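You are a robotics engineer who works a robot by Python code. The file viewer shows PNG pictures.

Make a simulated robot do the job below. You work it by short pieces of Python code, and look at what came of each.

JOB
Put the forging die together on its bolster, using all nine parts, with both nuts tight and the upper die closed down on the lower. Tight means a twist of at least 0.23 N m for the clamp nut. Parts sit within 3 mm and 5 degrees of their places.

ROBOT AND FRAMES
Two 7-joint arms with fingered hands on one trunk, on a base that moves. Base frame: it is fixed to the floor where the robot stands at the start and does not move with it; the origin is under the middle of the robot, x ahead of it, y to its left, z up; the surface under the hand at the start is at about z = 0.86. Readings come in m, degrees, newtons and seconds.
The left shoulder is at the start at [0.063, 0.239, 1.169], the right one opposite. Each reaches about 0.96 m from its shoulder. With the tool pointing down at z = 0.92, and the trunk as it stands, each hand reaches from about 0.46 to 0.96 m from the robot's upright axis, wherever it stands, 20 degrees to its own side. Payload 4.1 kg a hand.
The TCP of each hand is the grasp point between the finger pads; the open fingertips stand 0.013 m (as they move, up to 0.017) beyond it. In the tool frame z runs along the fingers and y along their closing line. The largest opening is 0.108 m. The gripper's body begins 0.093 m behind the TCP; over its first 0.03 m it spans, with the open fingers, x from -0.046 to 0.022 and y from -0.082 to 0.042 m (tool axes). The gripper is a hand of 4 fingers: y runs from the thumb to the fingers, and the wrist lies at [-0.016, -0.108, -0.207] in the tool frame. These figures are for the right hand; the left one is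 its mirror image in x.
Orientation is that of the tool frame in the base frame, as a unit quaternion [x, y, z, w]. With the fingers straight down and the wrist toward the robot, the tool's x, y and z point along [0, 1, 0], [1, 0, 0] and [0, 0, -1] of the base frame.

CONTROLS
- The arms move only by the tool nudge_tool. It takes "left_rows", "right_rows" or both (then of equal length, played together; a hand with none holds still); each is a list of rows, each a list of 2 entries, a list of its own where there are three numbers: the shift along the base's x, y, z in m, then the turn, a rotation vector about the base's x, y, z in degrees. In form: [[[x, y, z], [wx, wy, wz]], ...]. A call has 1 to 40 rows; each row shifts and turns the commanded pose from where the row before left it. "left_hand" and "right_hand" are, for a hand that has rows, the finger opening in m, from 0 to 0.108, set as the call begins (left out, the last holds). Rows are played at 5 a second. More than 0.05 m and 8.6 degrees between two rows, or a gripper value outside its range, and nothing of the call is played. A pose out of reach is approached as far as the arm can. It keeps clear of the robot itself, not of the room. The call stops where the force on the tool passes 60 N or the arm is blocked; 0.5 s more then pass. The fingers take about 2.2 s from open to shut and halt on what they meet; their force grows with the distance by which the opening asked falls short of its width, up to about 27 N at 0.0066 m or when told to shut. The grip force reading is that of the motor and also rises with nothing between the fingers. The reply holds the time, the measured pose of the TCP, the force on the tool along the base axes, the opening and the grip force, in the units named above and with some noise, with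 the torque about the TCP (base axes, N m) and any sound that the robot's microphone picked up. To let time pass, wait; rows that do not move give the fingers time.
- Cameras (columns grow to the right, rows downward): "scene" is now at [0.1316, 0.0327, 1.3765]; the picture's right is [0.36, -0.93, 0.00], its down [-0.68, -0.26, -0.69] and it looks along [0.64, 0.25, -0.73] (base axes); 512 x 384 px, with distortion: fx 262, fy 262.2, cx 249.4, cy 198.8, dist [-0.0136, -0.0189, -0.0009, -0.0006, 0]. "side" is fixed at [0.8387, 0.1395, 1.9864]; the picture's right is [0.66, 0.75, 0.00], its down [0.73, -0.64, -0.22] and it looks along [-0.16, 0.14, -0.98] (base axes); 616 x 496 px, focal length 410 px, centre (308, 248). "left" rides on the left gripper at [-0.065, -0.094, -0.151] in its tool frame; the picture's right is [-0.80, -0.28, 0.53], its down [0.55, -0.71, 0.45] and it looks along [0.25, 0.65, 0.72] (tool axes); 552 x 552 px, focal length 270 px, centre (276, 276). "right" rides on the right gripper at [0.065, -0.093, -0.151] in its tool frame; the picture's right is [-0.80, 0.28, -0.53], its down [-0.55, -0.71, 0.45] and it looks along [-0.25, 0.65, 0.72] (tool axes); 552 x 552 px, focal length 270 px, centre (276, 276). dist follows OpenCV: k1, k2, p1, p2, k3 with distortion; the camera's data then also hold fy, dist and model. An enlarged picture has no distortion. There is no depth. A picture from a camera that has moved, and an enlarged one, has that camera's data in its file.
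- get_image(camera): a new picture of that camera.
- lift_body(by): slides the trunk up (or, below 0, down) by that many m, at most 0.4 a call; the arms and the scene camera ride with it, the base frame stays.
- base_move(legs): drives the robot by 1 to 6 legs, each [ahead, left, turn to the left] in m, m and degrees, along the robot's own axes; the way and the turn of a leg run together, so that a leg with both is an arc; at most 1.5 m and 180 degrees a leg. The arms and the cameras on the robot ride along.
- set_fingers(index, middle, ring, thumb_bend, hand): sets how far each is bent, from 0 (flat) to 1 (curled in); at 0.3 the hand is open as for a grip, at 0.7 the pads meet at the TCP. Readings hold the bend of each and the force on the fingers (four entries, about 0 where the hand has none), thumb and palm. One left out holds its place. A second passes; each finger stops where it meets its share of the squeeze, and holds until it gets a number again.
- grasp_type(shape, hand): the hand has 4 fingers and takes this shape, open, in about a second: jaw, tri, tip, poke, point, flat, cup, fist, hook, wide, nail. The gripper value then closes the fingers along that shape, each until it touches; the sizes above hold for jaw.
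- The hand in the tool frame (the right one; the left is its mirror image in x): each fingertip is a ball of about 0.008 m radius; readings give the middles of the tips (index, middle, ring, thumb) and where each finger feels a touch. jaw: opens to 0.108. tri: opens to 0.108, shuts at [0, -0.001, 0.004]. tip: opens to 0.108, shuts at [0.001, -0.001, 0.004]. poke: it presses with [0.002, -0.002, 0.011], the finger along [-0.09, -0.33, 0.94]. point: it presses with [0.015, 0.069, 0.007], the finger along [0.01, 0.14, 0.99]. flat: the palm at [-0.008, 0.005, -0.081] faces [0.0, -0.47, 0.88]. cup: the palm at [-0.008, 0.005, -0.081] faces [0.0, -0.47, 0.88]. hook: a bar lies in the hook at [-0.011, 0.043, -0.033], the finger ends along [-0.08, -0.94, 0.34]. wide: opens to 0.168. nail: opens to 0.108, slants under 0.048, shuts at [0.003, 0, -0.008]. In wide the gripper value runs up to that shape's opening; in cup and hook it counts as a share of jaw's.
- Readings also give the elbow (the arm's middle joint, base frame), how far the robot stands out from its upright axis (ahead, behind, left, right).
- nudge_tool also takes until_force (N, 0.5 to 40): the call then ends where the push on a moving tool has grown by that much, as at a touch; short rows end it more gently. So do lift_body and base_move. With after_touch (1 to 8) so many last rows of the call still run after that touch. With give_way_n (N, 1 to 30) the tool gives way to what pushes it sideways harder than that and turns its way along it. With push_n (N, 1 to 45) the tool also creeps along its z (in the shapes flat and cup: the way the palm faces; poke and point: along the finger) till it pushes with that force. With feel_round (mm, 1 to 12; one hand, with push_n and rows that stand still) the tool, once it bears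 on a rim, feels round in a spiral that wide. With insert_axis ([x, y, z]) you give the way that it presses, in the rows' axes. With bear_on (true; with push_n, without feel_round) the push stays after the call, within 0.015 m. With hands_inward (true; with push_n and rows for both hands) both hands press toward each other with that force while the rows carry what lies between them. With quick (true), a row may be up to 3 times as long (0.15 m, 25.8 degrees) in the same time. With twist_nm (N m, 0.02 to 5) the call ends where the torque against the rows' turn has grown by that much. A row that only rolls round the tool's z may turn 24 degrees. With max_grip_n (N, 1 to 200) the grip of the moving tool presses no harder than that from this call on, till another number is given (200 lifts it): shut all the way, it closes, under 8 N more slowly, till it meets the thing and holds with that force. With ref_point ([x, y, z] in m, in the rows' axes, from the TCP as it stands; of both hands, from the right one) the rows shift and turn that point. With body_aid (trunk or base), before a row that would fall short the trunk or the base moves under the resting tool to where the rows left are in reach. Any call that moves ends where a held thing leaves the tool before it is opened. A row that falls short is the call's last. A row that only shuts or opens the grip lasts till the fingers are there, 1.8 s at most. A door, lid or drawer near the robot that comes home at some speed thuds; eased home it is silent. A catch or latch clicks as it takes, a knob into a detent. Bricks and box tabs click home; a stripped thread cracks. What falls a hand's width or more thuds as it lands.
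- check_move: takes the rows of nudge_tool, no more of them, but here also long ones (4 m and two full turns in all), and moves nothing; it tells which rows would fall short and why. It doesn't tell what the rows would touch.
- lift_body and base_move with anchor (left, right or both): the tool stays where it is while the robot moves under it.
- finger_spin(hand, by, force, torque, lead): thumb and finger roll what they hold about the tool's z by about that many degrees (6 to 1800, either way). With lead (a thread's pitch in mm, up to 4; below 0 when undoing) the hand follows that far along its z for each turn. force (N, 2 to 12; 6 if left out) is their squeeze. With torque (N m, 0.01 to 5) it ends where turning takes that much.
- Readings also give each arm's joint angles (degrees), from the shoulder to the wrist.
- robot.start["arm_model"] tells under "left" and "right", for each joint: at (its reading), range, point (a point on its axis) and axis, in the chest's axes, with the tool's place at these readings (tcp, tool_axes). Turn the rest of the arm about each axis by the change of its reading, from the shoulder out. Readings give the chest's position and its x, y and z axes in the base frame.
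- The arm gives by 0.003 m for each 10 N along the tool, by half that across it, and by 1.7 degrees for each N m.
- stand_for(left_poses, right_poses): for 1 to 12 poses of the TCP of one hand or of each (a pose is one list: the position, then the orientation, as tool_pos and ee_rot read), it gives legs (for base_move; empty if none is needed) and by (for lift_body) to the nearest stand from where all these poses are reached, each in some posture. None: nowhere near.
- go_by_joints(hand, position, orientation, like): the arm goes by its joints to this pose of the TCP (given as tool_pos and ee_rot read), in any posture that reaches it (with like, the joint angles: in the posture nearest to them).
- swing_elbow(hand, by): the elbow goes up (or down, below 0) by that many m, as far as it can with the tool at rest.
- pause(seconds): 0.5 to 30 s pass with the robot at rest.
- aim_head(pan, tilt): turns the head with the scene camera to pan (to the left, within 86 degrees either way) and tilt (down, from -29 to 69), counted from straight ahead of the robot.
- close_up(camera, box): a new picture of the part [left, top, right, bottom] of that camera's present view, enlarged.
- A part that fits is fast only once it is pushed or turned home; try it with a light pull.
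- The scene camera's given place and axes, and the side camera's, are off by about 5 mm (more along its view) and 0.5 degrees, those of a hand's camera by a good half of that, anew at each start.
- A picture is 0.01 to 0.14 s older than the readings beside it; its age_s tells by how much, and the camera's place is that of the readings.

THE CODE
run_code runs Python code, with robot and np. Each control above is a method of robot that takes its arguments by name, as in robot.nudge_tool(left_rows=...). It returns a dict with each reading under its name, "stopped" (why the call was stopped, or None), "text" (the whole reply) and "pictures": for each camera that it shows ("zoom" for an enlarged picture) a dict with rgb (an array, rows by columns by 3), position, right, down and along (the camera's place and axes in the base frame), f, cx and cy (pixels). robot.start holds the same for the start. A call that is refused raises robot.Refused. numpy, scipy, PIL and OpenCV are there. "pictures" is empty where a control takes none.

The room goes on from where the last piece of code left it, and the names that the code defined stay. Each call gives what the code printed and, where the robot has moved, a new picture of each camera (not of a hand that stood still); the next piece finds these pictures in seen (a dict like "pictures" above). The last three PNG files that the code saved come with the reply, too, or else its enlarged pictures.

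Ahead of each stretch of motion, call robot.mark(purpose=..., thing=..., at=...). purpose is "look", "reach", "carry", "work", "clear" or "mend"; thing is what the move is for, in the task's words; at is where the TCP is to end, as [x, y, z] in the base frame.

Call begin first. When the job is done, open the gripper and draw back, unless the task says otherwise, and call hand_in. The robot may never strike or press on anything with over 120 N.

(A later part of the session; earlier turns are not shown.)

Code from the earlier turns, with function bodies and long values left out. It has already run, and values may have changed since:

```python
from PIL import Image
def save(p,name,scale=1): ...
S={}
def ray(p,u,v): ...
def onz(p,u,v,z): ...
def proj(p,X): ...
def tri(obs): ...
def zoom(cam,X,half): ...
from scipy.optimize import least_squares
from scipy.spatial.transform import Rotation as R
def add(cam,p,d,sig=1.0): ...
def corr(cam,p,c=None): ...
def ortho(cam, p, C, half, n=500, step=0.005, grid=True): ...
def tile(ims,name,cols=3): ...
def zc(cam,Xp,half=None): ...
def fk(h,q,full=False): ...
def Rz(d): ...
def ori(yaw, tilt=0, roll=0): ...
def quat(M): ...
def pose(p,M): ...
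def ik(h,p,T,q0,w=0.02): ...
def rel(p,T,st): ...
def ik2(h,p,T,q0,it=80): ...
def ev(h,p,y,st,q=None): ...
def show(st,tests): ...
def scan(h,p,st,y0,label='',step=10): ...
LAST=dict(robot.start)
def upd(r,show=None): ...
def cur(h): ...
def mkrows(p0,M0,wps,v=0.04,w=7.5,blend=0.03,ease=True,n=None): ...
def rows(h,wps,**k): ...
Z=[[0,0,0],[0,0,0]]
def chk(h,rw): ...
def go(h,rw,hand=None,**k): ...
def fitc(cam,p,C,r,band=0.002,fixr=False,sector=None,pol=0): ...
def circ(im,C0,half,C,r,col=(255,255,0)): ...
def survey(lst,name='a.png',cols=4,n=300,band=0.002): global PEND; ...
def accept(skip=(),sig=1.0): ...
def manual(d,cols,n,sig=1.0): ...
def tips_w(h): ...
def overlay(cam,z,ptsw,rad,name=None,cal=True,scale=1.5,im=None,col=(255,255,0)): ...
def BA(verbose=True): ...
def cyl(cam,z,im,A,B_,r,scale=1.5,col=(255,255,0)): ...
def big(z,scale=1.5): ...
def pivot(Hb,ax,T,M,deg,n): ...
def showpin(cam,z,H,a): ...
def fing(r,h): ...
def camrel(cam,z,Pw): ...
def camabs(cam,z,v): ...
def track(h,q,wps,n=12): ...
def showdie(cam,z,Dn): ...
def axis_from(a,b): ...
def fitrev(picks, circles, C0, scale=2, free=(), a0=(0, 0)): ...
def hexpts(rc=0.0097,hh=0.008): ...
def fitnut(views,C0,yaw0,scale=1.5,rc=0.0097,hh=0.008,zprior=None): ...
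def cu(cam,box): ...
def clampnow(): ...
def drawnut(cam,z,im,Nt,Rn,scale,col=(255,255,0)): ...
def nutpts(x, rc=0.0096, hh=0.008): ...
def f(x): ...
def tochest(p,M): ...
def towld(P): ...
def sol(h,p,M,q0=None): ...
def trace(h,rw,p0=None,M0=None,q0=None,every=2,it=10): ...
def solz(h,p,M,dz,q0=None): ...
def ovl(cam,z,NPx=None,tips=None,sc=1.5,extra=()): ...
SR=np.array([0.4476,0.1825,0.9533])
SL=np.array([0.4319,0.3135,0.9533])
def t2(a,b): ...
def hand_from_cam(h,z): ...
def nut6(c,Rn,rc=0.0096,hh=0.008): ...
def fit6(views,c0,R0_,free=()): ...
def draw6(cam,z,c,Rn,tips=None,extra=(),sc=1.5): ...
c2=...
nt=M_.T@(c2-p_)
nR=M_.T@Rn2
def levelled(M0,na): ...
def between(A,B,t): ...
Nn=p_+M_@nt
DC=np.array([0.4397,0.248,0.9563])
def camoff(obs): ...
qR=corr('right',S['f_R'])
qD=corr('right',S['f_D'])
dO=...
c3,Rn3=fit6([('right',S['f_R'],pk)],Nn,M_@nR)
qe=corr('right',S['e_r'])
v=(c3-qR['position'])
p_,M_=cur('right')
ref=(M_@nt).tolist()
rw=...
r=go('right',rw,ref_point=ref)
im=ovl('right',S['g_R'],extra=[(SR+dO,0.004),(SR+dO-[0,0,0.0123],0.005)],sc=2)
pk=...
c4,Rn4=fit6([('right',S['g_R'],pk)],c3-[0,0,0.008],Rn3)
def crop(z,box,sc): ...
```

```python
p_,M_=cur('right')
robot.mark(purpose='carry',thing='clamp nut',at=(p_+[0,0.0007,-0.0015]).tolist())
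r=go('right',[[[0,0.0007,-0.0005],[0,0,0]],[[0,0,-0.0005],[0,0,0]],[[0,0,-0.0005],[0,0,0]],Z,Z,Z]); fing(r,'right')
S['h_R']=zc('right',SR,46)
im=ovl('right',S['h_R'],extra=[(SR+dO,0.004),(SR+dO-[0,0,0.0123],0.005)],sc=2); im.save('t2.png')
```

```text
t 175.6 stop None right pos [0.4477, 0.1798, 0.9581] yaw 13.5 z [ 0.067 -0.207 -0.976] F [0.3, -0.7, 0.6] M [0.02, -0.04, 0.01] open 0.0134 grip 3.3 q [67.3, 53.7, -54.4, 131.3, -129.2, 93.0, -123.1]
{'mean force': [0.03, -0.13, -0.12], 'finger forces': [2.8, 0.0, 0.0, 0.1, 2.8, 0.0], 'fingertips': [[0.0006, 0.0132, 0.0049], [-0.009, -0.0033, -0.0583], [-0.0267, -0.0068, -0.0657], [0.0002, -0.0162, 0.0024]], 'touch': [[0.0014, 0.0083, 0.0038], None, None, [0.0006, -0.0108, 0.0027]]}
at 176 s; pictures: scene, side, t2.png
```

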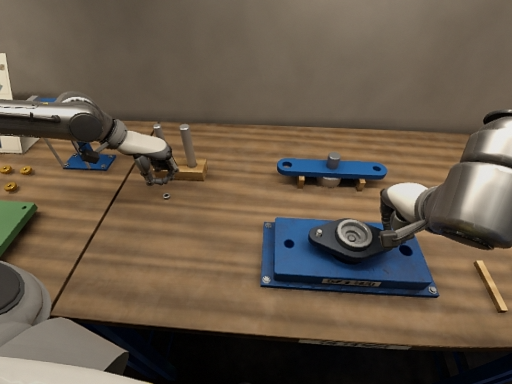

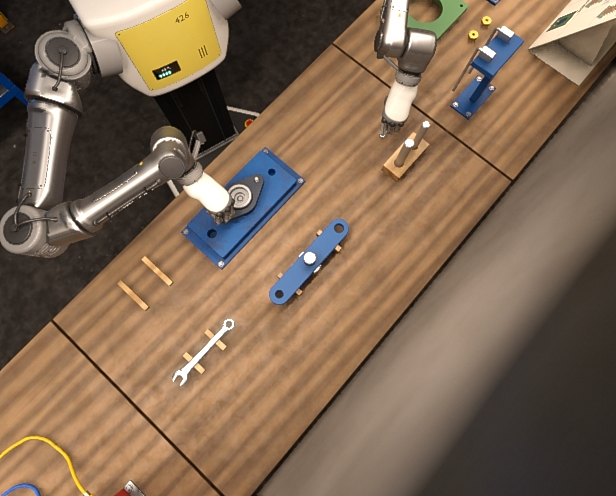

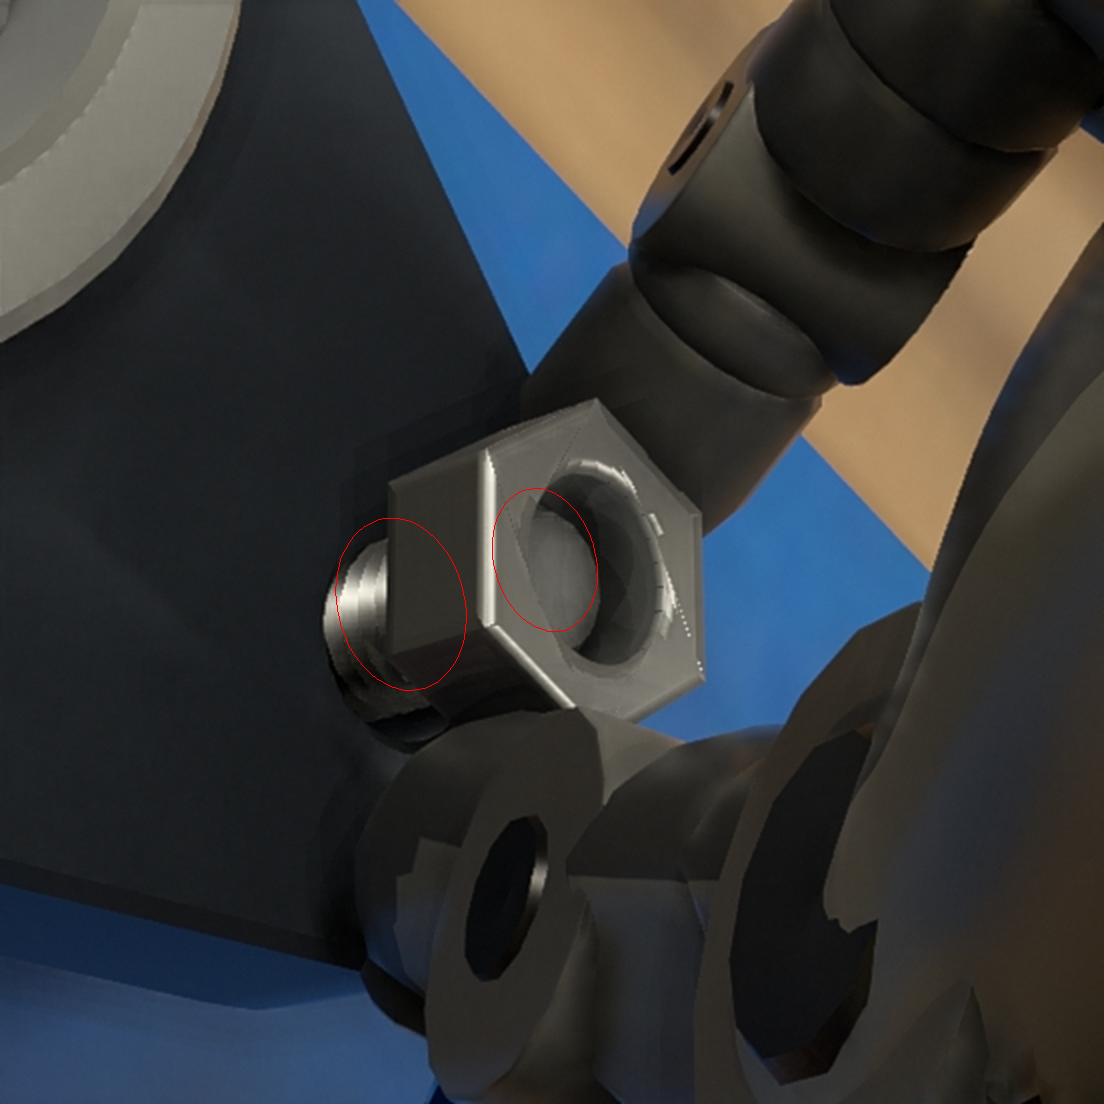

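```python
SRr=np.array([0.4465,0.1831,0.9535]); M0=ori(13.5)
T=np.array([SRr[0],SRr[1],0.9545])-M0@np.array([0.0003,-0.001,0.0035])
robot.mark(purpose='reach',thing='clamp nut',at=T.tolist())
r=go('right',[Z,Z]+rows('right',[(T,M0)],w=5)+[Z],hand=0.028); fing(r,'right'); print(T)
S['i_R']=zc('right',SR,46); S['i_c']=zc('scene',SR,22)
im=ovl('right',S['i_R'],extra=[(SR+dO,0.004),(SR+dO-[0,0,0.0123],0.005)],sc=1.5); tile([im,big(S['i_c'])],'t2.png',2)
```

```text
t 178.3 stop None right pos [0.45, 0.1817, 0.9577] yaw 13.4 z [ 0.005 -0.004 -1.   ] F [0.0, -0.7, 0.2] M [0.01, 0.01, 0.02] open 0.0269 grip 0.1 q [61.5, 58.6, -49.2, 128.5, -122.0, 80.9, -124.6]
{'finger forces': [0.1, 0.0, 0.1, 0.1, 0.0, 0.0], 'fingertips': [[0.0002, 0.0223, 0.0037], [-0.0081, -0.0043, -0.0516], [-0.0263, -0.0082, -0.0598], [-0.0012, -0.0226, 0.0032]]}
[0.4475 0.183  0.958 ]
at 178 s; pictures: scene, right, side, t2.png
```

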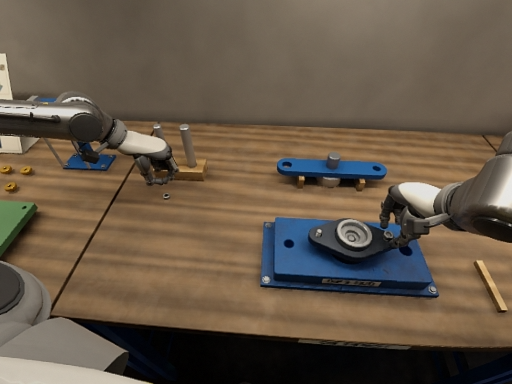

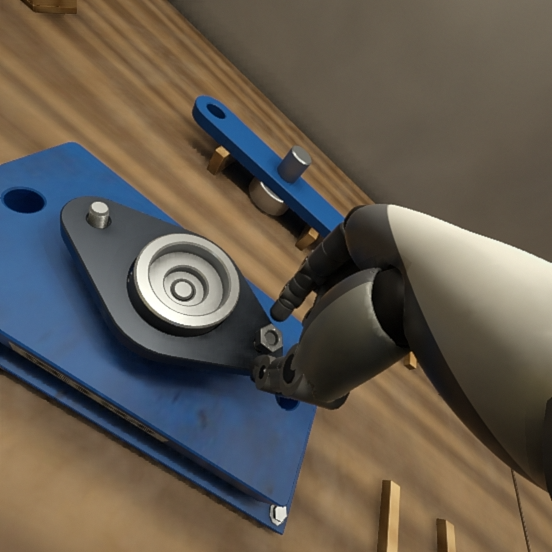

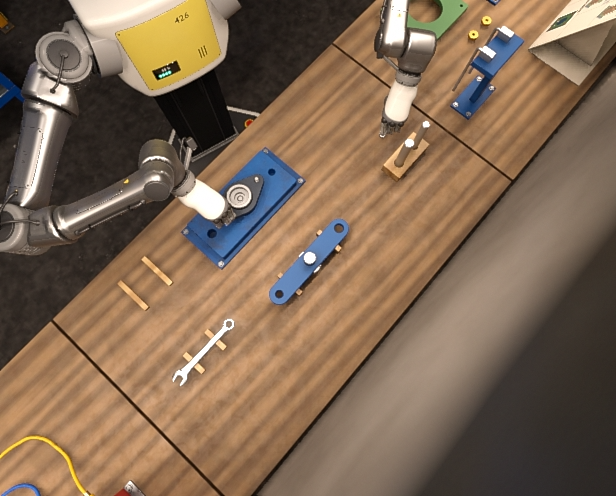

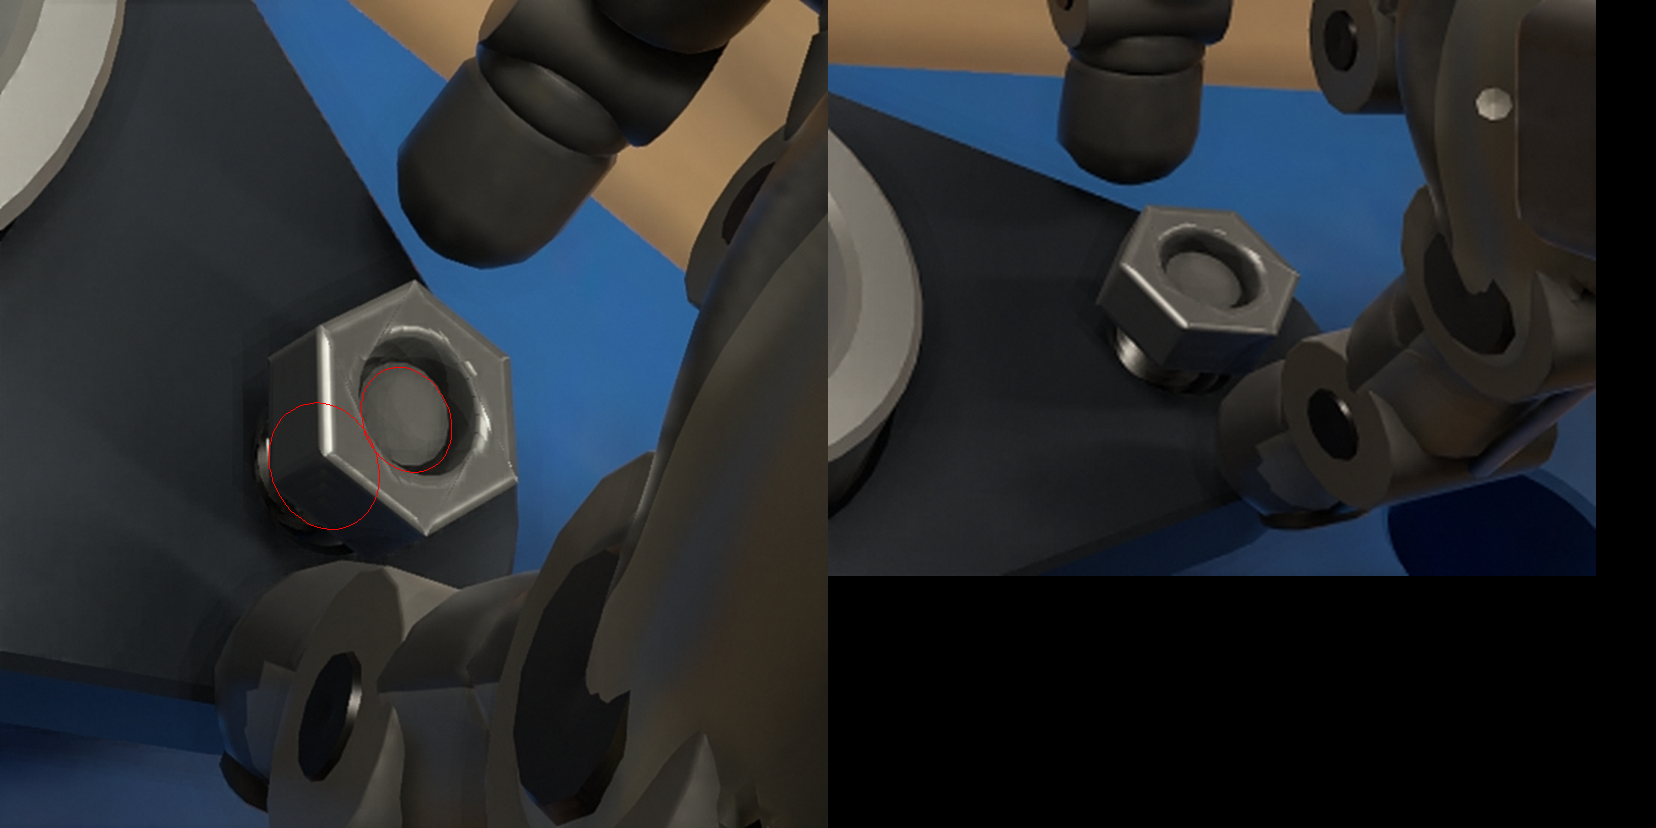

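```python
c5,Rn5=fit6([('right',S['i_R'],{'o0':(416,279),'o1':(321,326),'o2':(327,456),'o3':(428,534),'o4':(518,480),'o5':(510,357),'i1':(268,357)}),
 ('scene',S['i_c'],{'o0':(317,204),'o1':(293,264),'o2':(358,329),'o3':(450,334),'o4':(473,273),'o5':(408,209),'i1':(268,303),'i2':(334,367)})],c4,Rn4,free=('right',))
print('stud top',tri([(corr('right',S['i_R']),405/1.5,414/1.5),(corr('scene',S['i_c']),(1203-828)/1.5,279/1.5)]))
print('nut top',tri([(corr('right',S['i_R']),420/1.5,405/1.5),(corr('scene',S['i_c']),(1211-828)/1.5,269/1.5)]))
def handpose(h,z):
    # TCP pose from a hand-camera picture (mount taken from the start)
    s0=robot.start; p0=np.array(s0[h+'_tool_pos']); M0=R.from_quat(s0[h+'_ee_rot']).as_matrix(); z0=s0['pictures'][h]
    C0=np.stack([z0['right'],z0['down'],z0['along']],1); C=np.stack([z['right'],z['down'],z['along']],1)
    U,_,Vt=np.linalg.svd(C@C0.T@M0); M=U@Vt
    return np.array(z['position'])-M@(M0.T@(np.array(z0['position'])-p0)),M
for k in range(3): print(handpose('right',robot.get_image(camera='right')['pictures']['right'])[0])
print(handpose('right',S['i_R'])[0])
```

```text
c [0.4459 0.1844 0.955 ] axis [-0.017   0.0073  0.9998] corner0 [0.8033 0.5955 0.0094] off [-0.0002 -0.0007 -0.0013] rms 0.12
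stud top (array([0.4453, 0.1843, 0.9567]), [0.6, 0.6])
nut top (array([0.4452, 0.1843, 0.9589]), [0.5, 0.5])
[0.4495 0.182  0.9581]
[0.4495 0.182  0.9581]
[0.4495 0.182  0.9581]
[0.4495 0.182  0.9581]
at 178 s; pictures: none, as the robot has not moved
```

```python
p_=np.array([0.4495,0.182,0.9581]); T=np.array([0.4475,0.183,0.9562])
robot.mark(purpose='work',thing='clamp nut',at=T.tolist())
r=go('right',[[(T-p_).tolist(),[0,0,0]],Z],max_grip_n=200)
r=upd(robot.finger_spin(hand='right',by=360,force=6,lead=0.3),'right'); print(r['text'][:200]); fing(r,'right')
print([k for k in r if k not in ('pictures',)])
def looknut(tag,P=SR):
    S[tag+'_R']=zc('right',P,46); S[tag+'_c']=zc('scene',P,22)
    im=ovl('right',S[tag+'_R'],extra=[(P+dO,0.004)],sc=1.5); tile([im,big(S[tag+'_c'])],'t2.png',2)
looknut('j'); print(r['text'][-700:])
```

```text
t 178.9 stop None right pos [0.446, 0.1821, 0.9539] yaw 13.4 z [ 0.004 -0.001 -1.   ] F [-0.4, -0.3, -0.2] M [0.01, 0.0, 0.02] open 0.0268 grip 0.1 q [61.2, 58.6, -49.3, 129.0, -122.4, 80.8, -124.2]
t 199.7 stop None right pos [0.4454, 0.1823, 0.9556] yaw -166.8 z [ 0.01 -0.01 -1.  ] F [0.2, -0.7, -0.2] M [0.01, 0.0, -0.01] open 0.0244 grip 0.0 q [84.0, 40.3, -81.4, 86.3, -65.1, 109.2, 41.3]
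t: 199.7
left_tool_pos: [0.5389, 0.699, 0.9128]
left_ee_rot: [0.957, 0.289, -0.002, 0.002]
left_wrist_force: [-0.5, 0.5, -0.9]
left_mean force: [-0.01, 0.21, -0.08]
left_moment: [0.01, -0.03, 0.02]
le
{'mean force': [-0.37, 0.37, 0.48], 'finger forces': [0.1, 0.1, 0.1, 0.1, 0.0, 0.0], 'fingertips': [[0.0002, 0.0208, 0.0043], [-0.0098, -0.0045, -0.0522], [-0.0263, -0.0082, -0.0598], [-0.0008, -0.0197, 0.0027]]}
['stopped', 'text', 't', 'left_tool_pos', 'left_ee_rot', 'left_wrist_force', 'left_mean force', 'left_moment', 'left_opening', 'left_grasp_force', 'left_shape', 'left_bend', 'left_finger forces', 'left_fingertips', 'left_joint angles', 'left_elbow', 'right_tool_pos', 'right_ee_rot', 'right_wrist_force', 'right_mean force', 'right_moment', 'right_opening', 'right_grasp_force', 'right_shape', 'right_bend', 'right_finger forces', 'right_fingertips', 'right_joint angles', 'right_elbow', 'trunk travel left (down, up)', 'robot x, y, heading', 'stands out', 'chest position', 'chest axes', 'head pan, tilt', 'fingers rolled', 'strokes']
ning: 0.0244
right_grasp_force: 0.0
right_shape: tip
right_bend: [0.6, 0.93, 0.95, 0.61]
right_finger forces: [0.1, 0.1, 0.1, 0.1, 0.0, 0.0]
right_fingertips: [[0.0002, 0.0208, 0.0043], [-0.0098, -0.0045, -0.0522], [-0.0263, -0.0082, -0.0598], [-0.0008, -0.0197, 0.0027]]
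right_joint angles: [84.0, 40.3, -81.4, 86.3, -65.1, 109.2, 41.3]
right_elbow: [0.3646, -0.058, 1.1942]
trunk travel left (down, up): [-0.676, 0.264]
robot x, y, heading: [-0.0228, 0.3794, -9.8]
stands out: [0.697, 0.289, 0.69, 0.433]
chest position: [-0.0199, 0.3773, 1.1703]
chest axes: [[0.9855, -0.1699, -0.0038], [0.1699, 0.9855, -0.0015], [0.004, 0.0008, 1.0]]
head pan, tilt: [21.2, 46.3]
fingers rolled: 360.0
strokes: 3
at 200 s; pictures: scene, right, side, t2.png
```

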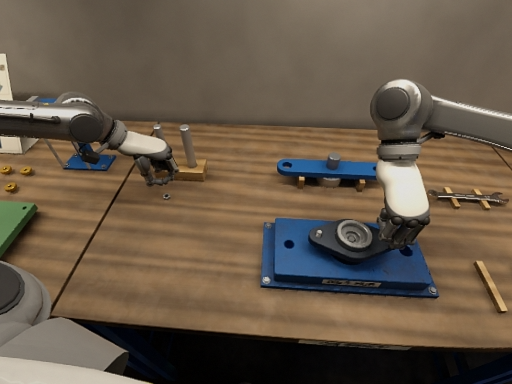

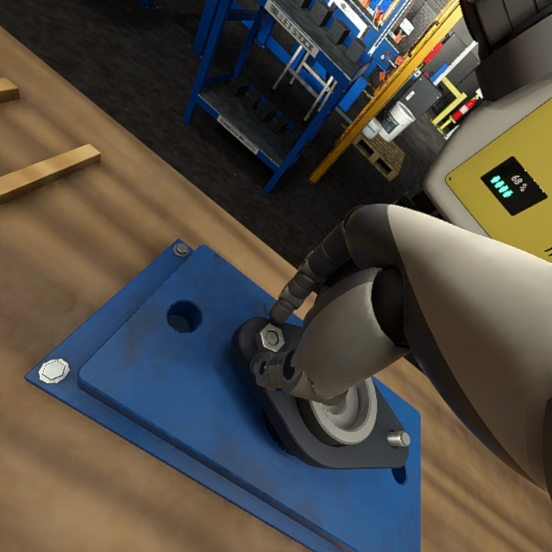

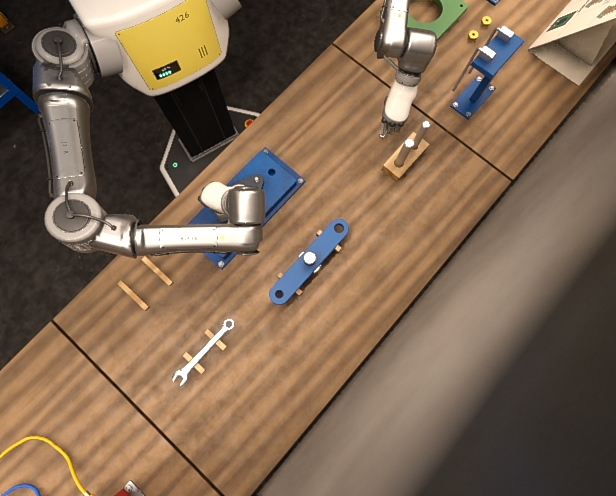

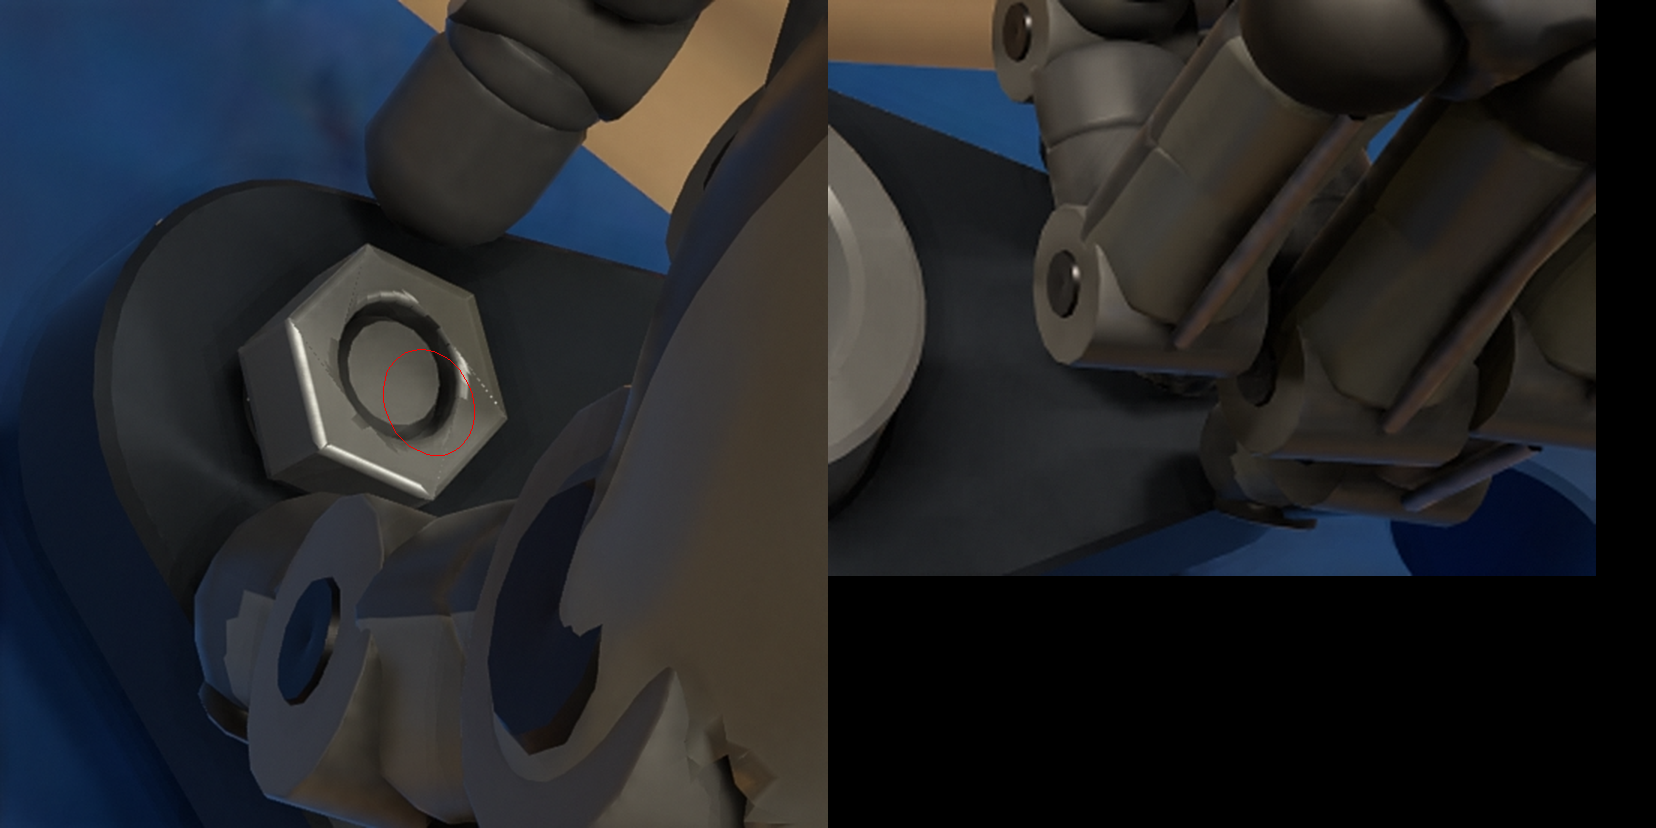

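```python
def toolpt(h,z,uv,sc,zt):
    # point seen at uv, lying at tool z = zt, in the tool frame (camera tied to the pinch by the held nut)
    p,M=handpose(h,z); o,d=ray(corr(h,z),uv[0]/sc,uv[1]/sc); o=M.T@(o-p)+COFF[h]; d=M.T@d
    return o+d*(zt-o[2])/d[2]
pf,Mf=handpose('right',S['f_R']); COFF={'right':np.array([0.0040,-0.0003,0.0012])-Mf.T@(c3-pf)}; print(COFF)
for k,uv in(('i_R',(405,414)),('j_R',(393,371))):
    p,M=handpose('right',S[k]); t=toolpt('right',S[k],uv,1.5,p[2]-0.954); print(k,p,t,p+M@t)
def turn(deg,step=22):
    n=int(np.ceil(abs(deg)/step)); return [[[0,0,0],[0,0,deg/n]] for _ in range(n)]
for d in (230,-70):
    print(robot.check_move(right_rows=turn(d))['text'].split('\n')[0])
trace('right',turn(240),every=2,it=15)
```

```text
{'right': array([-0.0019,  0.0019, -0.0007])}
i_R [0.4495 0.182  0.9581] [-0.0002 -0.0003  0.0041] [0.4493 0.1817 0.954 ]
j_R [0.4435 0.1804 0.956 ] [-0.0003 -0.0004  0.002 ] [0.4438 0.1807 0.954 ]
every row is in reach
every row is in reach
0 [ 102.   38. -105.   89.  -60.   99.   18.] e0.0 m16 elb [ 0.37 -0.01  1.29] wr [0.52 0.26 1.16]
2 [ 112.   35. -111.  101.  -76.   92.  -11.] e0.0 m23 elb [0.36 0.03 1.35] wr [0.45 0.29 1.16]
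4 [ 115.   39. -111.  117.  -98.   82.  -35.] e0.0 m27 elb [0.34 0.01 1.37] wr [0.37 0.26 1.16]
6 [ 114.   52. -110.  128. -119.   64.  -66.] e0.0 m16 elb [ 0.3  -0.06  1.38] wr [0.34 0.19 1.16]
8 [ 114.   63. -117.  124. -114.   29. -119.] e0.0 m20 elb [ 0.25 -0.12  1.37] wr [0.36 0.11 1.16]
10 [  60.   60.  -55.  108.  -79.   62. -172.] e64.9 m0 elb [ 0.24 -0.18  1.13] wr [0.44 0.08 1.17]
at 200 s; pictures: scene, side
```

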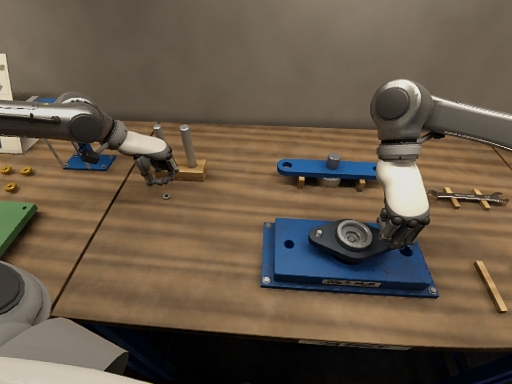

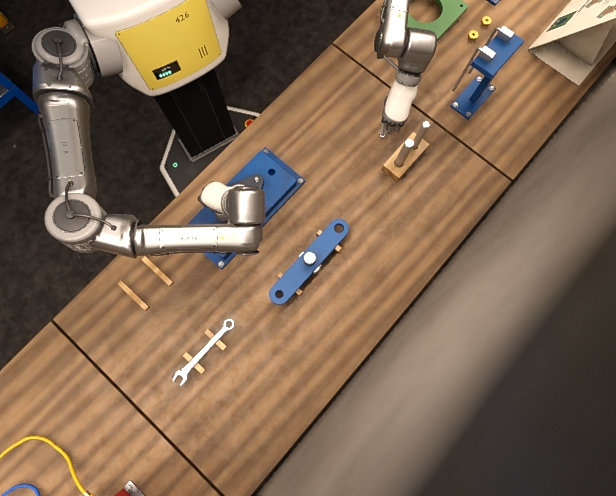

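```python
def turn(deg,step=22,dz=0.0):
    n=max(1,int(np.ceil(abs(deg)/step))); 
    wt=np.ones(n) if n<4 else np.r_[0.5,np.ones(n-1),0.5]
    wt=wt/wt.sum(); return [[[0,0,dz*w_],[0,0,deg*w_]] for w_ in wt]
def yawof(h): M=cur(h)[1]; return np.degrees(np.arctan2(M[1,1],M[0,1]))
def stroke(h,back,fwd,grip=6,tw=0.08,dz=-0.0004,op=0.026,step=22):
    if back: 
        r=go(h,([Z] if LAST[h+'_grasp_force']>1 else [])+turn(back),hand=op); assert r['stopped'] is None
    r=go(h,[Z],hand=0.0,max_grip_n=grip); fing(r,h)
    r=go(h,turn(-fwd,step,dz),twist_nm=tw); fing(r,h)
    return r
robot.mark(purpose='work',thing='clamp nut',at=[0.4465,0.183,0.955])
r=stroke('right',180,240); S['k1']=zc('right',SR,46)
if r['stopped'] is None:
    r=stroke('right',240,240)
S['k2']=zc('right',SR,46)
tile([big(S['k1']),big(S['k2'])],'t2.png',2)
```

```text
t 202.2 stop None right pos [0.4467, 0.1822, 0.9552] yaw 13.6 z [-0.001 -0.004 -1.   ] F [-0.3, 1.0, 0.6] M [-0.02, -0.04, -0.01] open 0.0257 grip 0.1 q [109.2, 62.0, -107.1, 128.8, -121.1, 48.4, -98.0]
t 203.3 stop None right pos [0.4467, 0.1823, 0.9549] yaw 13.5 z [-0.005  0.007 -1.   ] F [2.1, 1.2, 0.6] M [-0.02, -0.01, -0.01] open 0.0139 grip 5.9 q [109.0, 62.3, -107.1, 128.6, -120.8, 47.8, -98.4]
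{'mean force': [0.65, 0.27, 0.14], 'finger forces': [6.5, 0.0, 0.1, 0.0, 4.4, 0.1], 'fingertips': [[0.0018, 0.0142, 0.0039], [-0.0095, -0.003, -0.0542], [-0.0275, -0.0083, -0.0623], [-0.0001, -0.0147, 0.0028]], 'touch': [[0.0001, 0.0086, 0.0039], None, None, [0.001, -0.0095, 0.0031]]}
t 206.9 stop None right pos [0.4472, 0.182, 0.957] yaw 133.5 z [-0.003 -0.008 -1.   ] F [1.2, 2.0, 0.4] M [0.01, 0.0, -0.01] open 0.0118 grip 6.0 q [95.1, 54.7, -105.9, 94.8, -36.6, 69.1, 72.8]
{'finger forces': [5.7, 0.1, 0.0, 0.1, 5.3, 0.0], 'fingertips': [[0.0009, 0.0129, 0.0047], [-0.0093, -0.0022, -0.0627], [-0.0273, -0.0046, -0.0714], [0.0005, -0.0162, 0.0032]], 'touch': [[-0.0004, 0.0081, 0.0055], None, None, [0.0008, -0.0086, 0.0032]]}
t 211.0 stop None right pos [0.4455, 0.1823, 0.9567] yaw 13.8 z [-0.004 -0.002 -1.   ] F [0.7, 0.6, -0.1] M [-0.01, -0.03, 0.0] open 0.0278 grip 0.0 q [109.8, 61.9, -108.2, 128.7, -121.3, 47.5, -97.8]
t 212.5 stop None right pos [0.4454, 0.1822, 0.9565] yaw 13.6 z [-0.003  0.005 -1.   ] F [1.2, 0.0, 0.0] M [0.04, -0.01, 0.04] open 0.0144 grip 6.4 q [109.7, 62.0, -108.1, 128.8, -121.3, 47.4, -97.6]
{'mean force': [0.16, -0.17, -0.01], 'finger forces': [5.8, 0.0, 0.1, 0.0, 5.0, 0.0], 'fingertips': [[0.0002, 0.015, 0.0039], [-0.0087, -0.0036, -0.0572], [-0.0265, -0.0072, -0.0652], [-0.0002, -0.0134, 0.0029]], 'touch': [[0.0002, 0.0105, 0.0046], None, None, [0.0008, -0.0079, 0.0027]]}
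t 215.4 stop None right pos [0.446, 0.1823, 0.9567] yaw 133.2 z [-0.009 -0.014 -1.   ] F [1.9, 0.3, 0.1] M [0.01, 0.0, 0.02] open 0.0156 grip 6.1 q [93.6, 54.7, -103.5, 94.5, -38.2, 70.2, 74.6]
{'finger forces': [3.7, 0.0, 0.0, 0.1, 5.8, 0.0], 'fingertips': [[0.0016, 0.0141, 0.0043], [-0.0082, -0.0022, -0.0629], [-0.0281, -0.0046, -0.0709], [0.0007, -0.0152, 0.0036]], 'touch': [[-0.0001, 0.007, 0.0042], None, None, [0.0007, -0.0091, 0.0042]]}
at 215 s; pictures: scene, right, side, t2.png
```

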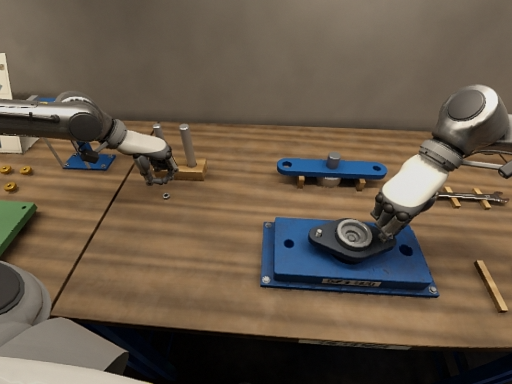

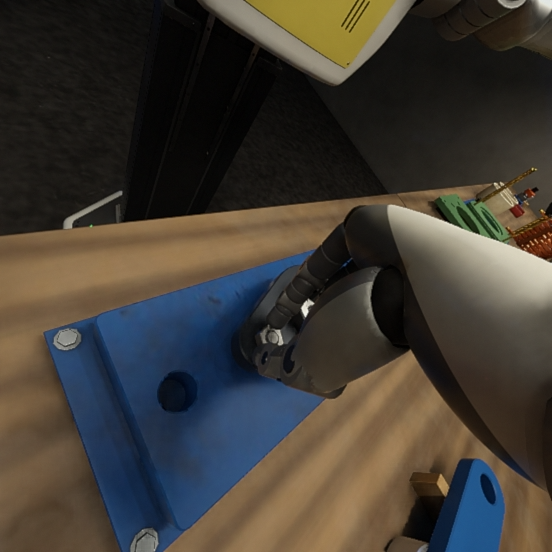

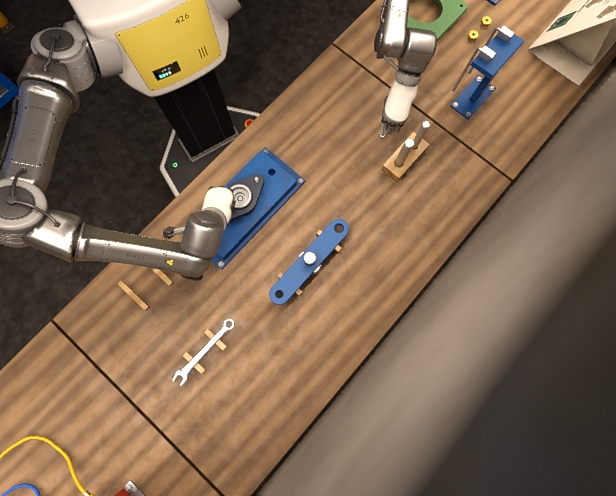

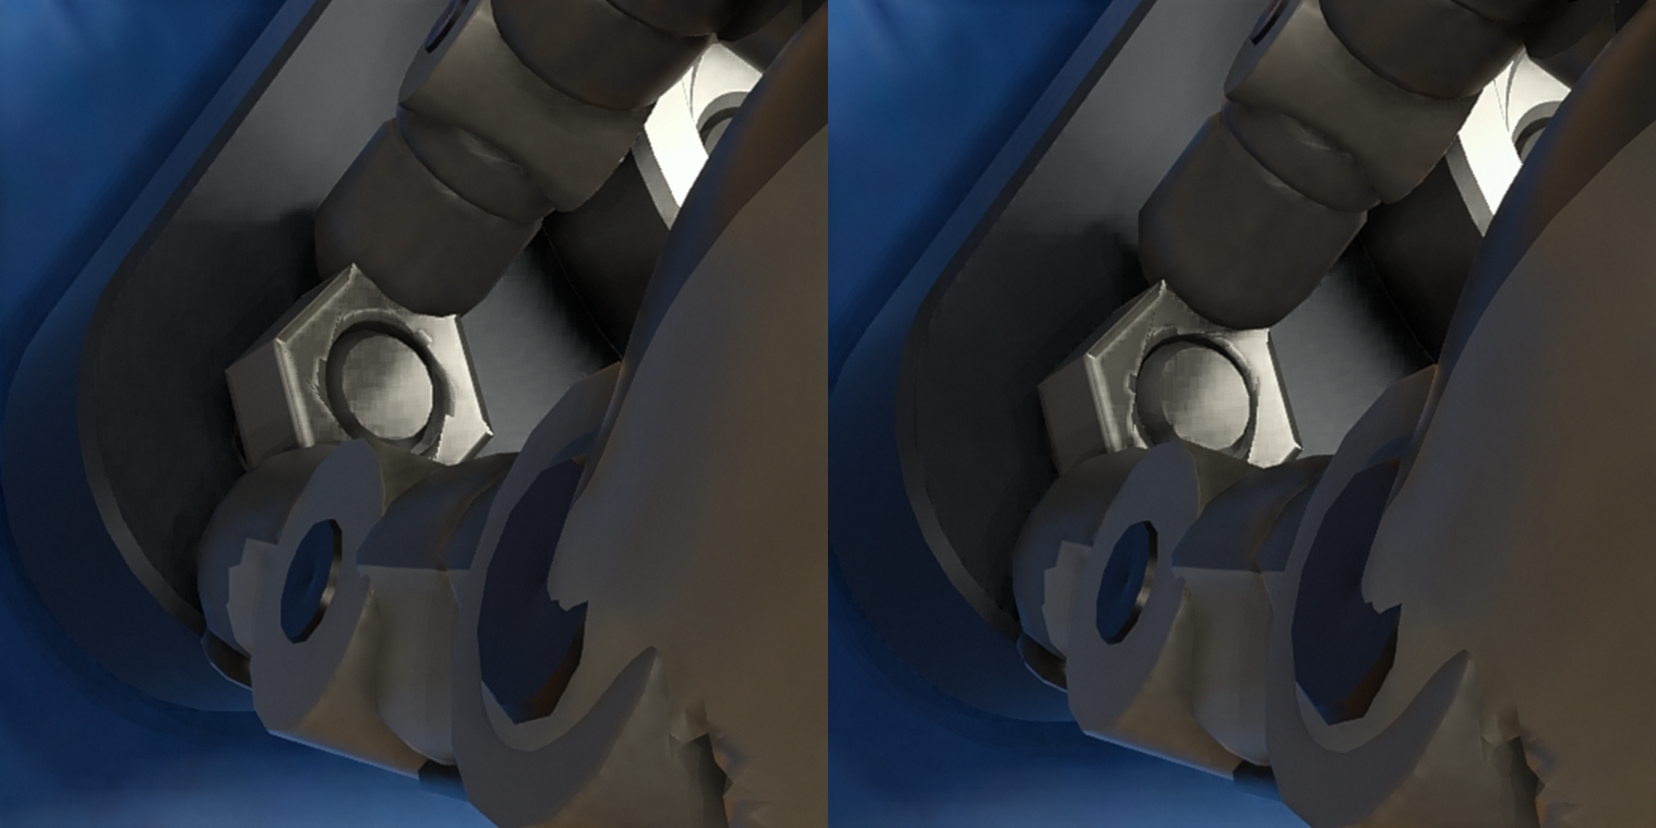

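```python
robot.mark(purpose='work',thing='clamp nut',at=[0.4465,0.183,0.953])
r=go('right',[Z]+turn(240,dz=-0.0015),hand=0.026)
r=go('right',[[[0,0,-0.0007],[0,0,0]]]*7+[[[0,0,0.0005],[0,0,0]]],until_force=1.5,after_touch=1); fing(r,'right'); print(r['stopped'])
S['l1']=zc('right',SR,46); S['l1c']=zc('scene',SR,22); tile([big(S['l1']),big(S['l1c'])],'t2.png',2)
```

```text
t 219.3 stop None right pos [0.4458, 0.182, 0.9558] yaw 13.5 z [-0.004 -0.002 -1.   ] F [0.3, -0.4, 0.7] M [-0.01, -0.04, -0.04] open 0.0275 grip 0.0 q [108.8, 61.9, -107.3, 128.7, -121.5, 48.3, -97.8]
t 220.8 stop None right pos [0.4455, 0.1819, 0.9563] yaw 13.4 z [-0.007  0.001 -1.   ] F [0.4, -0.2, 0.0] M [-0.01, 0.0, -0.01] open 0.0256 grip 0.1 q [108.8, 62.1, -107.3, 128.8, -121.3, 48.1, -97.8]
{'finger forces': [0.0, 0.0, 0.0, 0.1, 0.0, 0.1], 'fingertips': [[-0.0003, 0.0197, 0.0036], [-0.0101, -0.0037, -0.0507], [-0.0268, -0.0082, -0.0604], [-0.0003, -0.0213, 0.0023]]}
None
at 221 s; pictures: scene, right, side, t2.png
```

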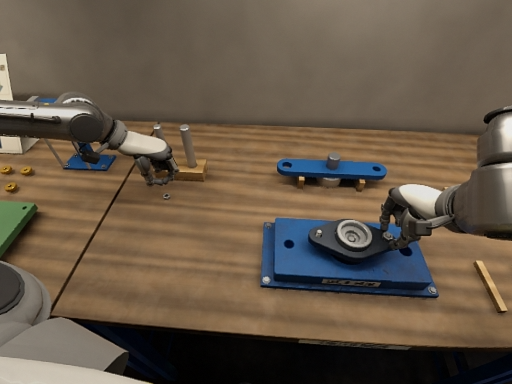

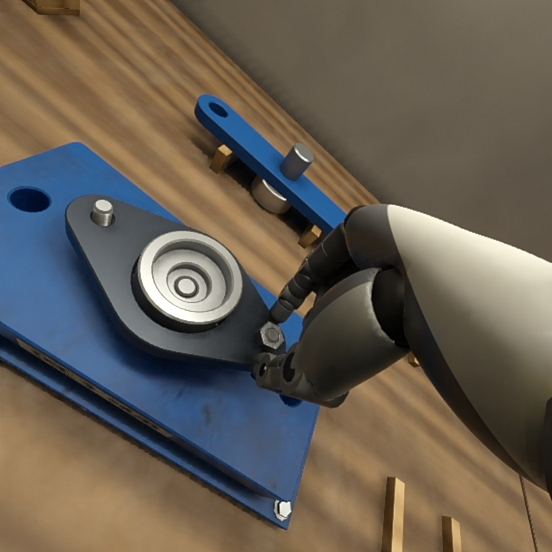

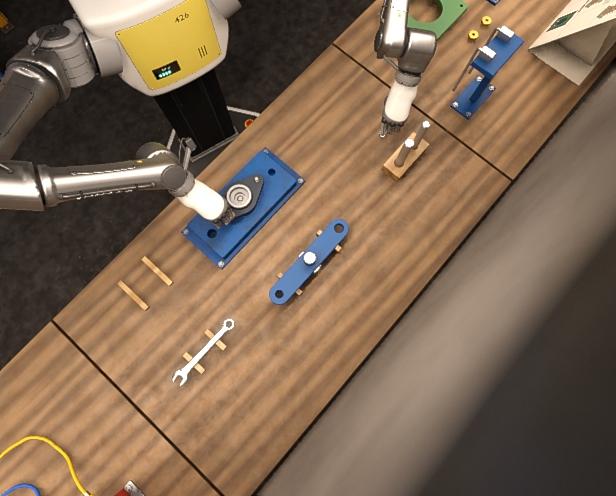

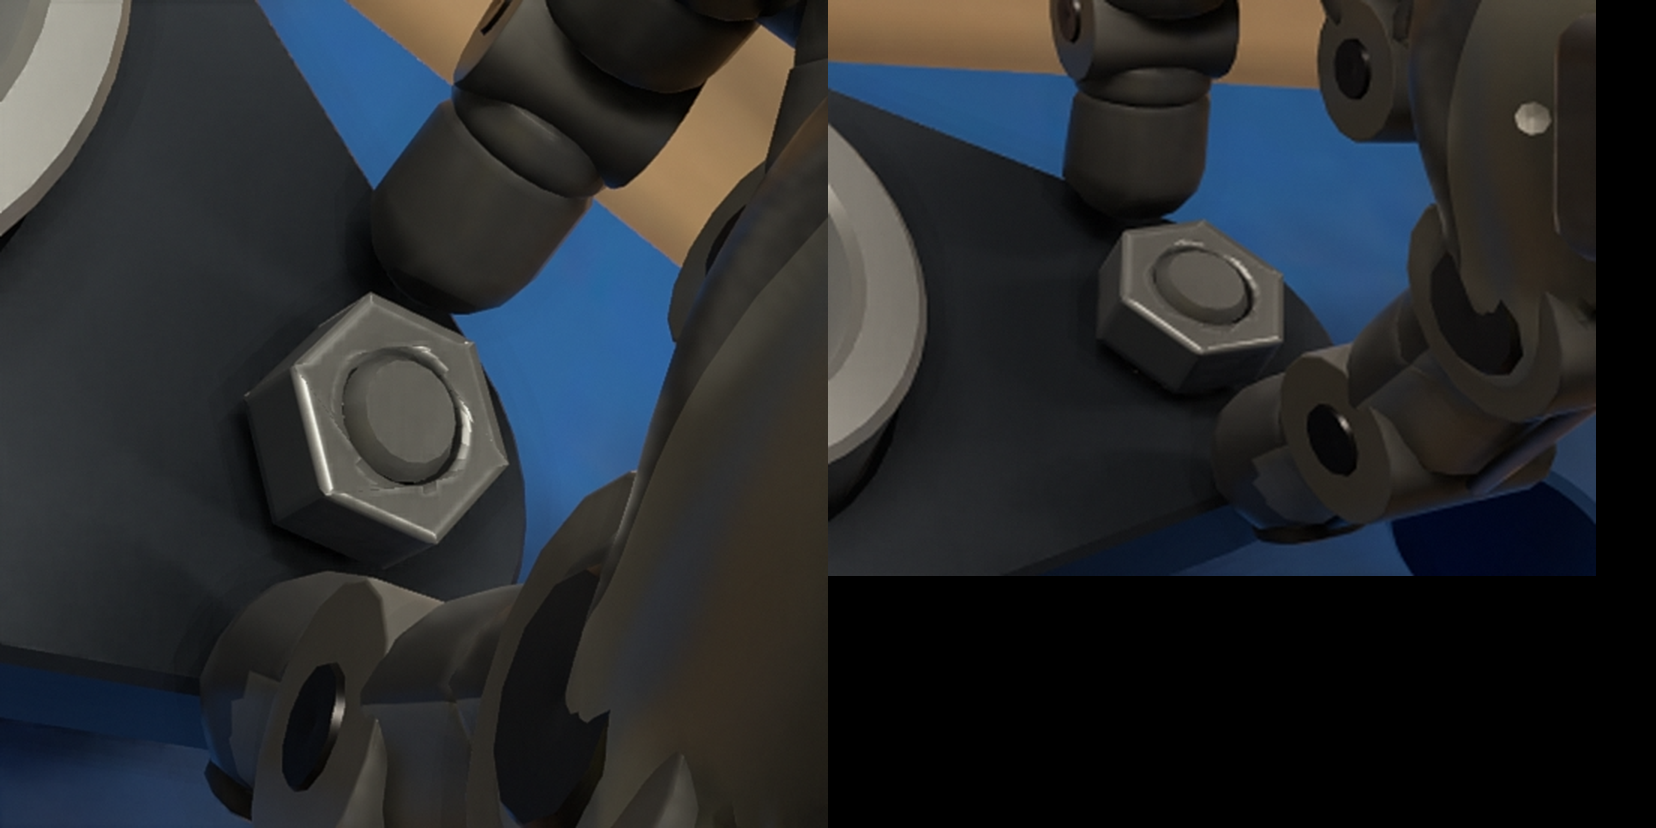

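```python
print(r['text'][:120]); print(r['text'][-900:])
```

```text
t: 220.8
left_tool_pos: [0.539, 0.6989, 0.9126]
left_ee_rot: [0.957, 0.289, -0.002, 0.002]
left_wrist_force: [0.4, 0.8, 
]
right_ee_rot: [0.62, 0.785, -0.002, -0.003]
right_wrist_force: [0.4, -0.2, 0.0]
right_moment: [-0.01, 0.0, -0.01]
right_opening: 0.0256
right_grasp_force: 0.1
right_shape: tip
right_bend: [0.6, 0.93, 0.95, 0.6]
right_finger forces: [0.0, 0.0, 0.0, 0.1, 0.0, 0.1]
right_fingertips: [[-0.0003, 0.0197, 0.0036], [-0.0101, -0.0037, -0.0507], [-0.0268, -0.0082, -0.0604], [-0.0003, -0.0213, 0.0023]]
right_joint angles: [108.8, 62.1, -107.3, 128.8, -121.3, 48.1, -97.8]
right_elbow: [0.2647, -0.1251, 1.3525]
right joints allow a turn about the tool's z of: [330.0, -20.0]
a touch in row 2; it went on from row 8
trunk travel left (down, up): [-0.678, 0.262]
robot x, y, heading: [-0.0228, 0.3794, -9.8]
stands out: [0.56, 0.289, 0.69, 0.523]
chest position: [-0.021, 0.3765, 1.1696]
chest axes: [[0.9855, -0.1699, -0.0033], [0.1699, 0.9855, -0.0012], [0.0035, 0.0006, 1.0]]
head pan, tilt: [21.2, 46.3]
at 221 s; pictures: none, as the robot has not moved
```

```python
robot.mark(purpose='work',thing='clamp nut',at=[0.4465,0.183,0.9555])
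r=stroke('right',0,240,dz=0); S['m1']=zc('right',SR,46); ims=[big(S['m1'])]
if r['stopped'] is None:
    r=stroke('right',240,240,dz=0,step=18); S['m2']=zc('right',SR,46); ims.append(big(S['m2']))
tile(ims,'t2.png',2)
```

```text
t 222.3 stop None right pos [0.4461, 0.1811, 0.9568] yaw 13.4 z [-0.006  0.002 -1.   ] F [3.5, -0.4, 0.0] M [0.01, -0.07, -0.02] open 0.0122 grip 5.7 q [108.8, 62.1, -107.2, 128.7, -121.3, 48.1, -97.9]
{'mean force': [1.23, 0.42, 0.36], 'finger forces': [7.2, 0.0, 0.0, 0.0, 4.2, 0.1], 'fingertips': [[0.0016, 0.0148, 0.0051], [-0.01, -0.0041, -0.0553], [-0.0272, -0.0071, -0.0645], [-0.0004, -0.0149, 0.0028]], 'touch': [[0.0004, 0.0097, 0.0047], None, None, [0.0009, -0.0083, 0.0041]]}
t 225.2 stop None right pos [0.4459, 0.1814, 0.9569] yaw 133.0 z [-0.01  -0.013 -1.   ] F [0.7, 1.4, 1.1] M [-0.04, -0.02, 0.03] open 0.012 grip 5.6 q [93.8, 54.5, -104.4, 94.4, -37.8, 69.6, 74.1]
{'finger forces': [5.0, 0.1, 0.0, 0.0, 4.8, 0.0], 'fingertips': [[0.0007, 0.0132, 0.0052], [-0.0098, -0.003, -0.0626], [-0.0269, -0.0044, -0.0711], [-0.0004, -0.0149, 0.0028]], 'touch': [[0.0003, 0.008, 0.0048], None, None, [0.001, -0.0091, 0.0051]]}
t 229.1 stop None right pos [0.4465, 0.1817, 0.9555] yaw 13.5 z [-0.004  0.001 -1.   ] F [0.8, 0.1, 1.3] M [-0.03, 0.0, 0.0] open 0.0271 grip 0.1 q [109.4, 61.8, -108.0, 128.9, -121.7, 47.8, -97.2]
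t 230.6 stop None right pos [0.4471, 0.1821, 0.9567] yaw 13.2 z [-0.005  0.007 -1.   ] F [2.6, 0.5, 0.6] M [0.0, -0.02, 0.0] open 0.013 grip 6.0 q [109.3, 62.0, -108.0, 128.9, -121.8, 47.6, -97.0]
{'mean force': [0.96, 0.35, 0.43], 'finger forces': [6.7, 0.1, 0.0, 0.1, 4.2, 0.0], 'fingertips': [[0.0014, 0.0144, 0.0046], [-0.0103, -0.0034, -0.056], [-0.0272, -0.0065, -0.0654], [-0.0006, -0.0141, 0.0028]], 'touch': [[0.0004, 0.0088, 0.0053], None, None, [0.001, -0.0079, 0.0046]]}
t 234.0 stop None right pos [0.4462, 0.1806, 0.958] yaw 133.2 z [-0.01  -0.013 -1.   ] F [1.3, 0.7, 5.6] M [0.01, -0.05, 0.02] open 0.0133 grip 4.6 q [94.6, 54.5, -105.4, 94.6, -37.2, 69.3, 73.6]
{'finger forces': [3.8, 0.1, 0.1, 0.1, 4.6, 0.1], 'fingertips': [[0.0014, 0.0123, 0.0037], [-0.0091, -0.0023, -0.0613], [-0.0275, -0.0048, -0.0686], [-0.0002, -0.0142, 0.0027]], 'touch': [[0.0, 0.008, 0.007], None, None, [0.0003, -0.0101, 0.0088]]}
at 234 s; pictures: scene, right, side, t2.png
```

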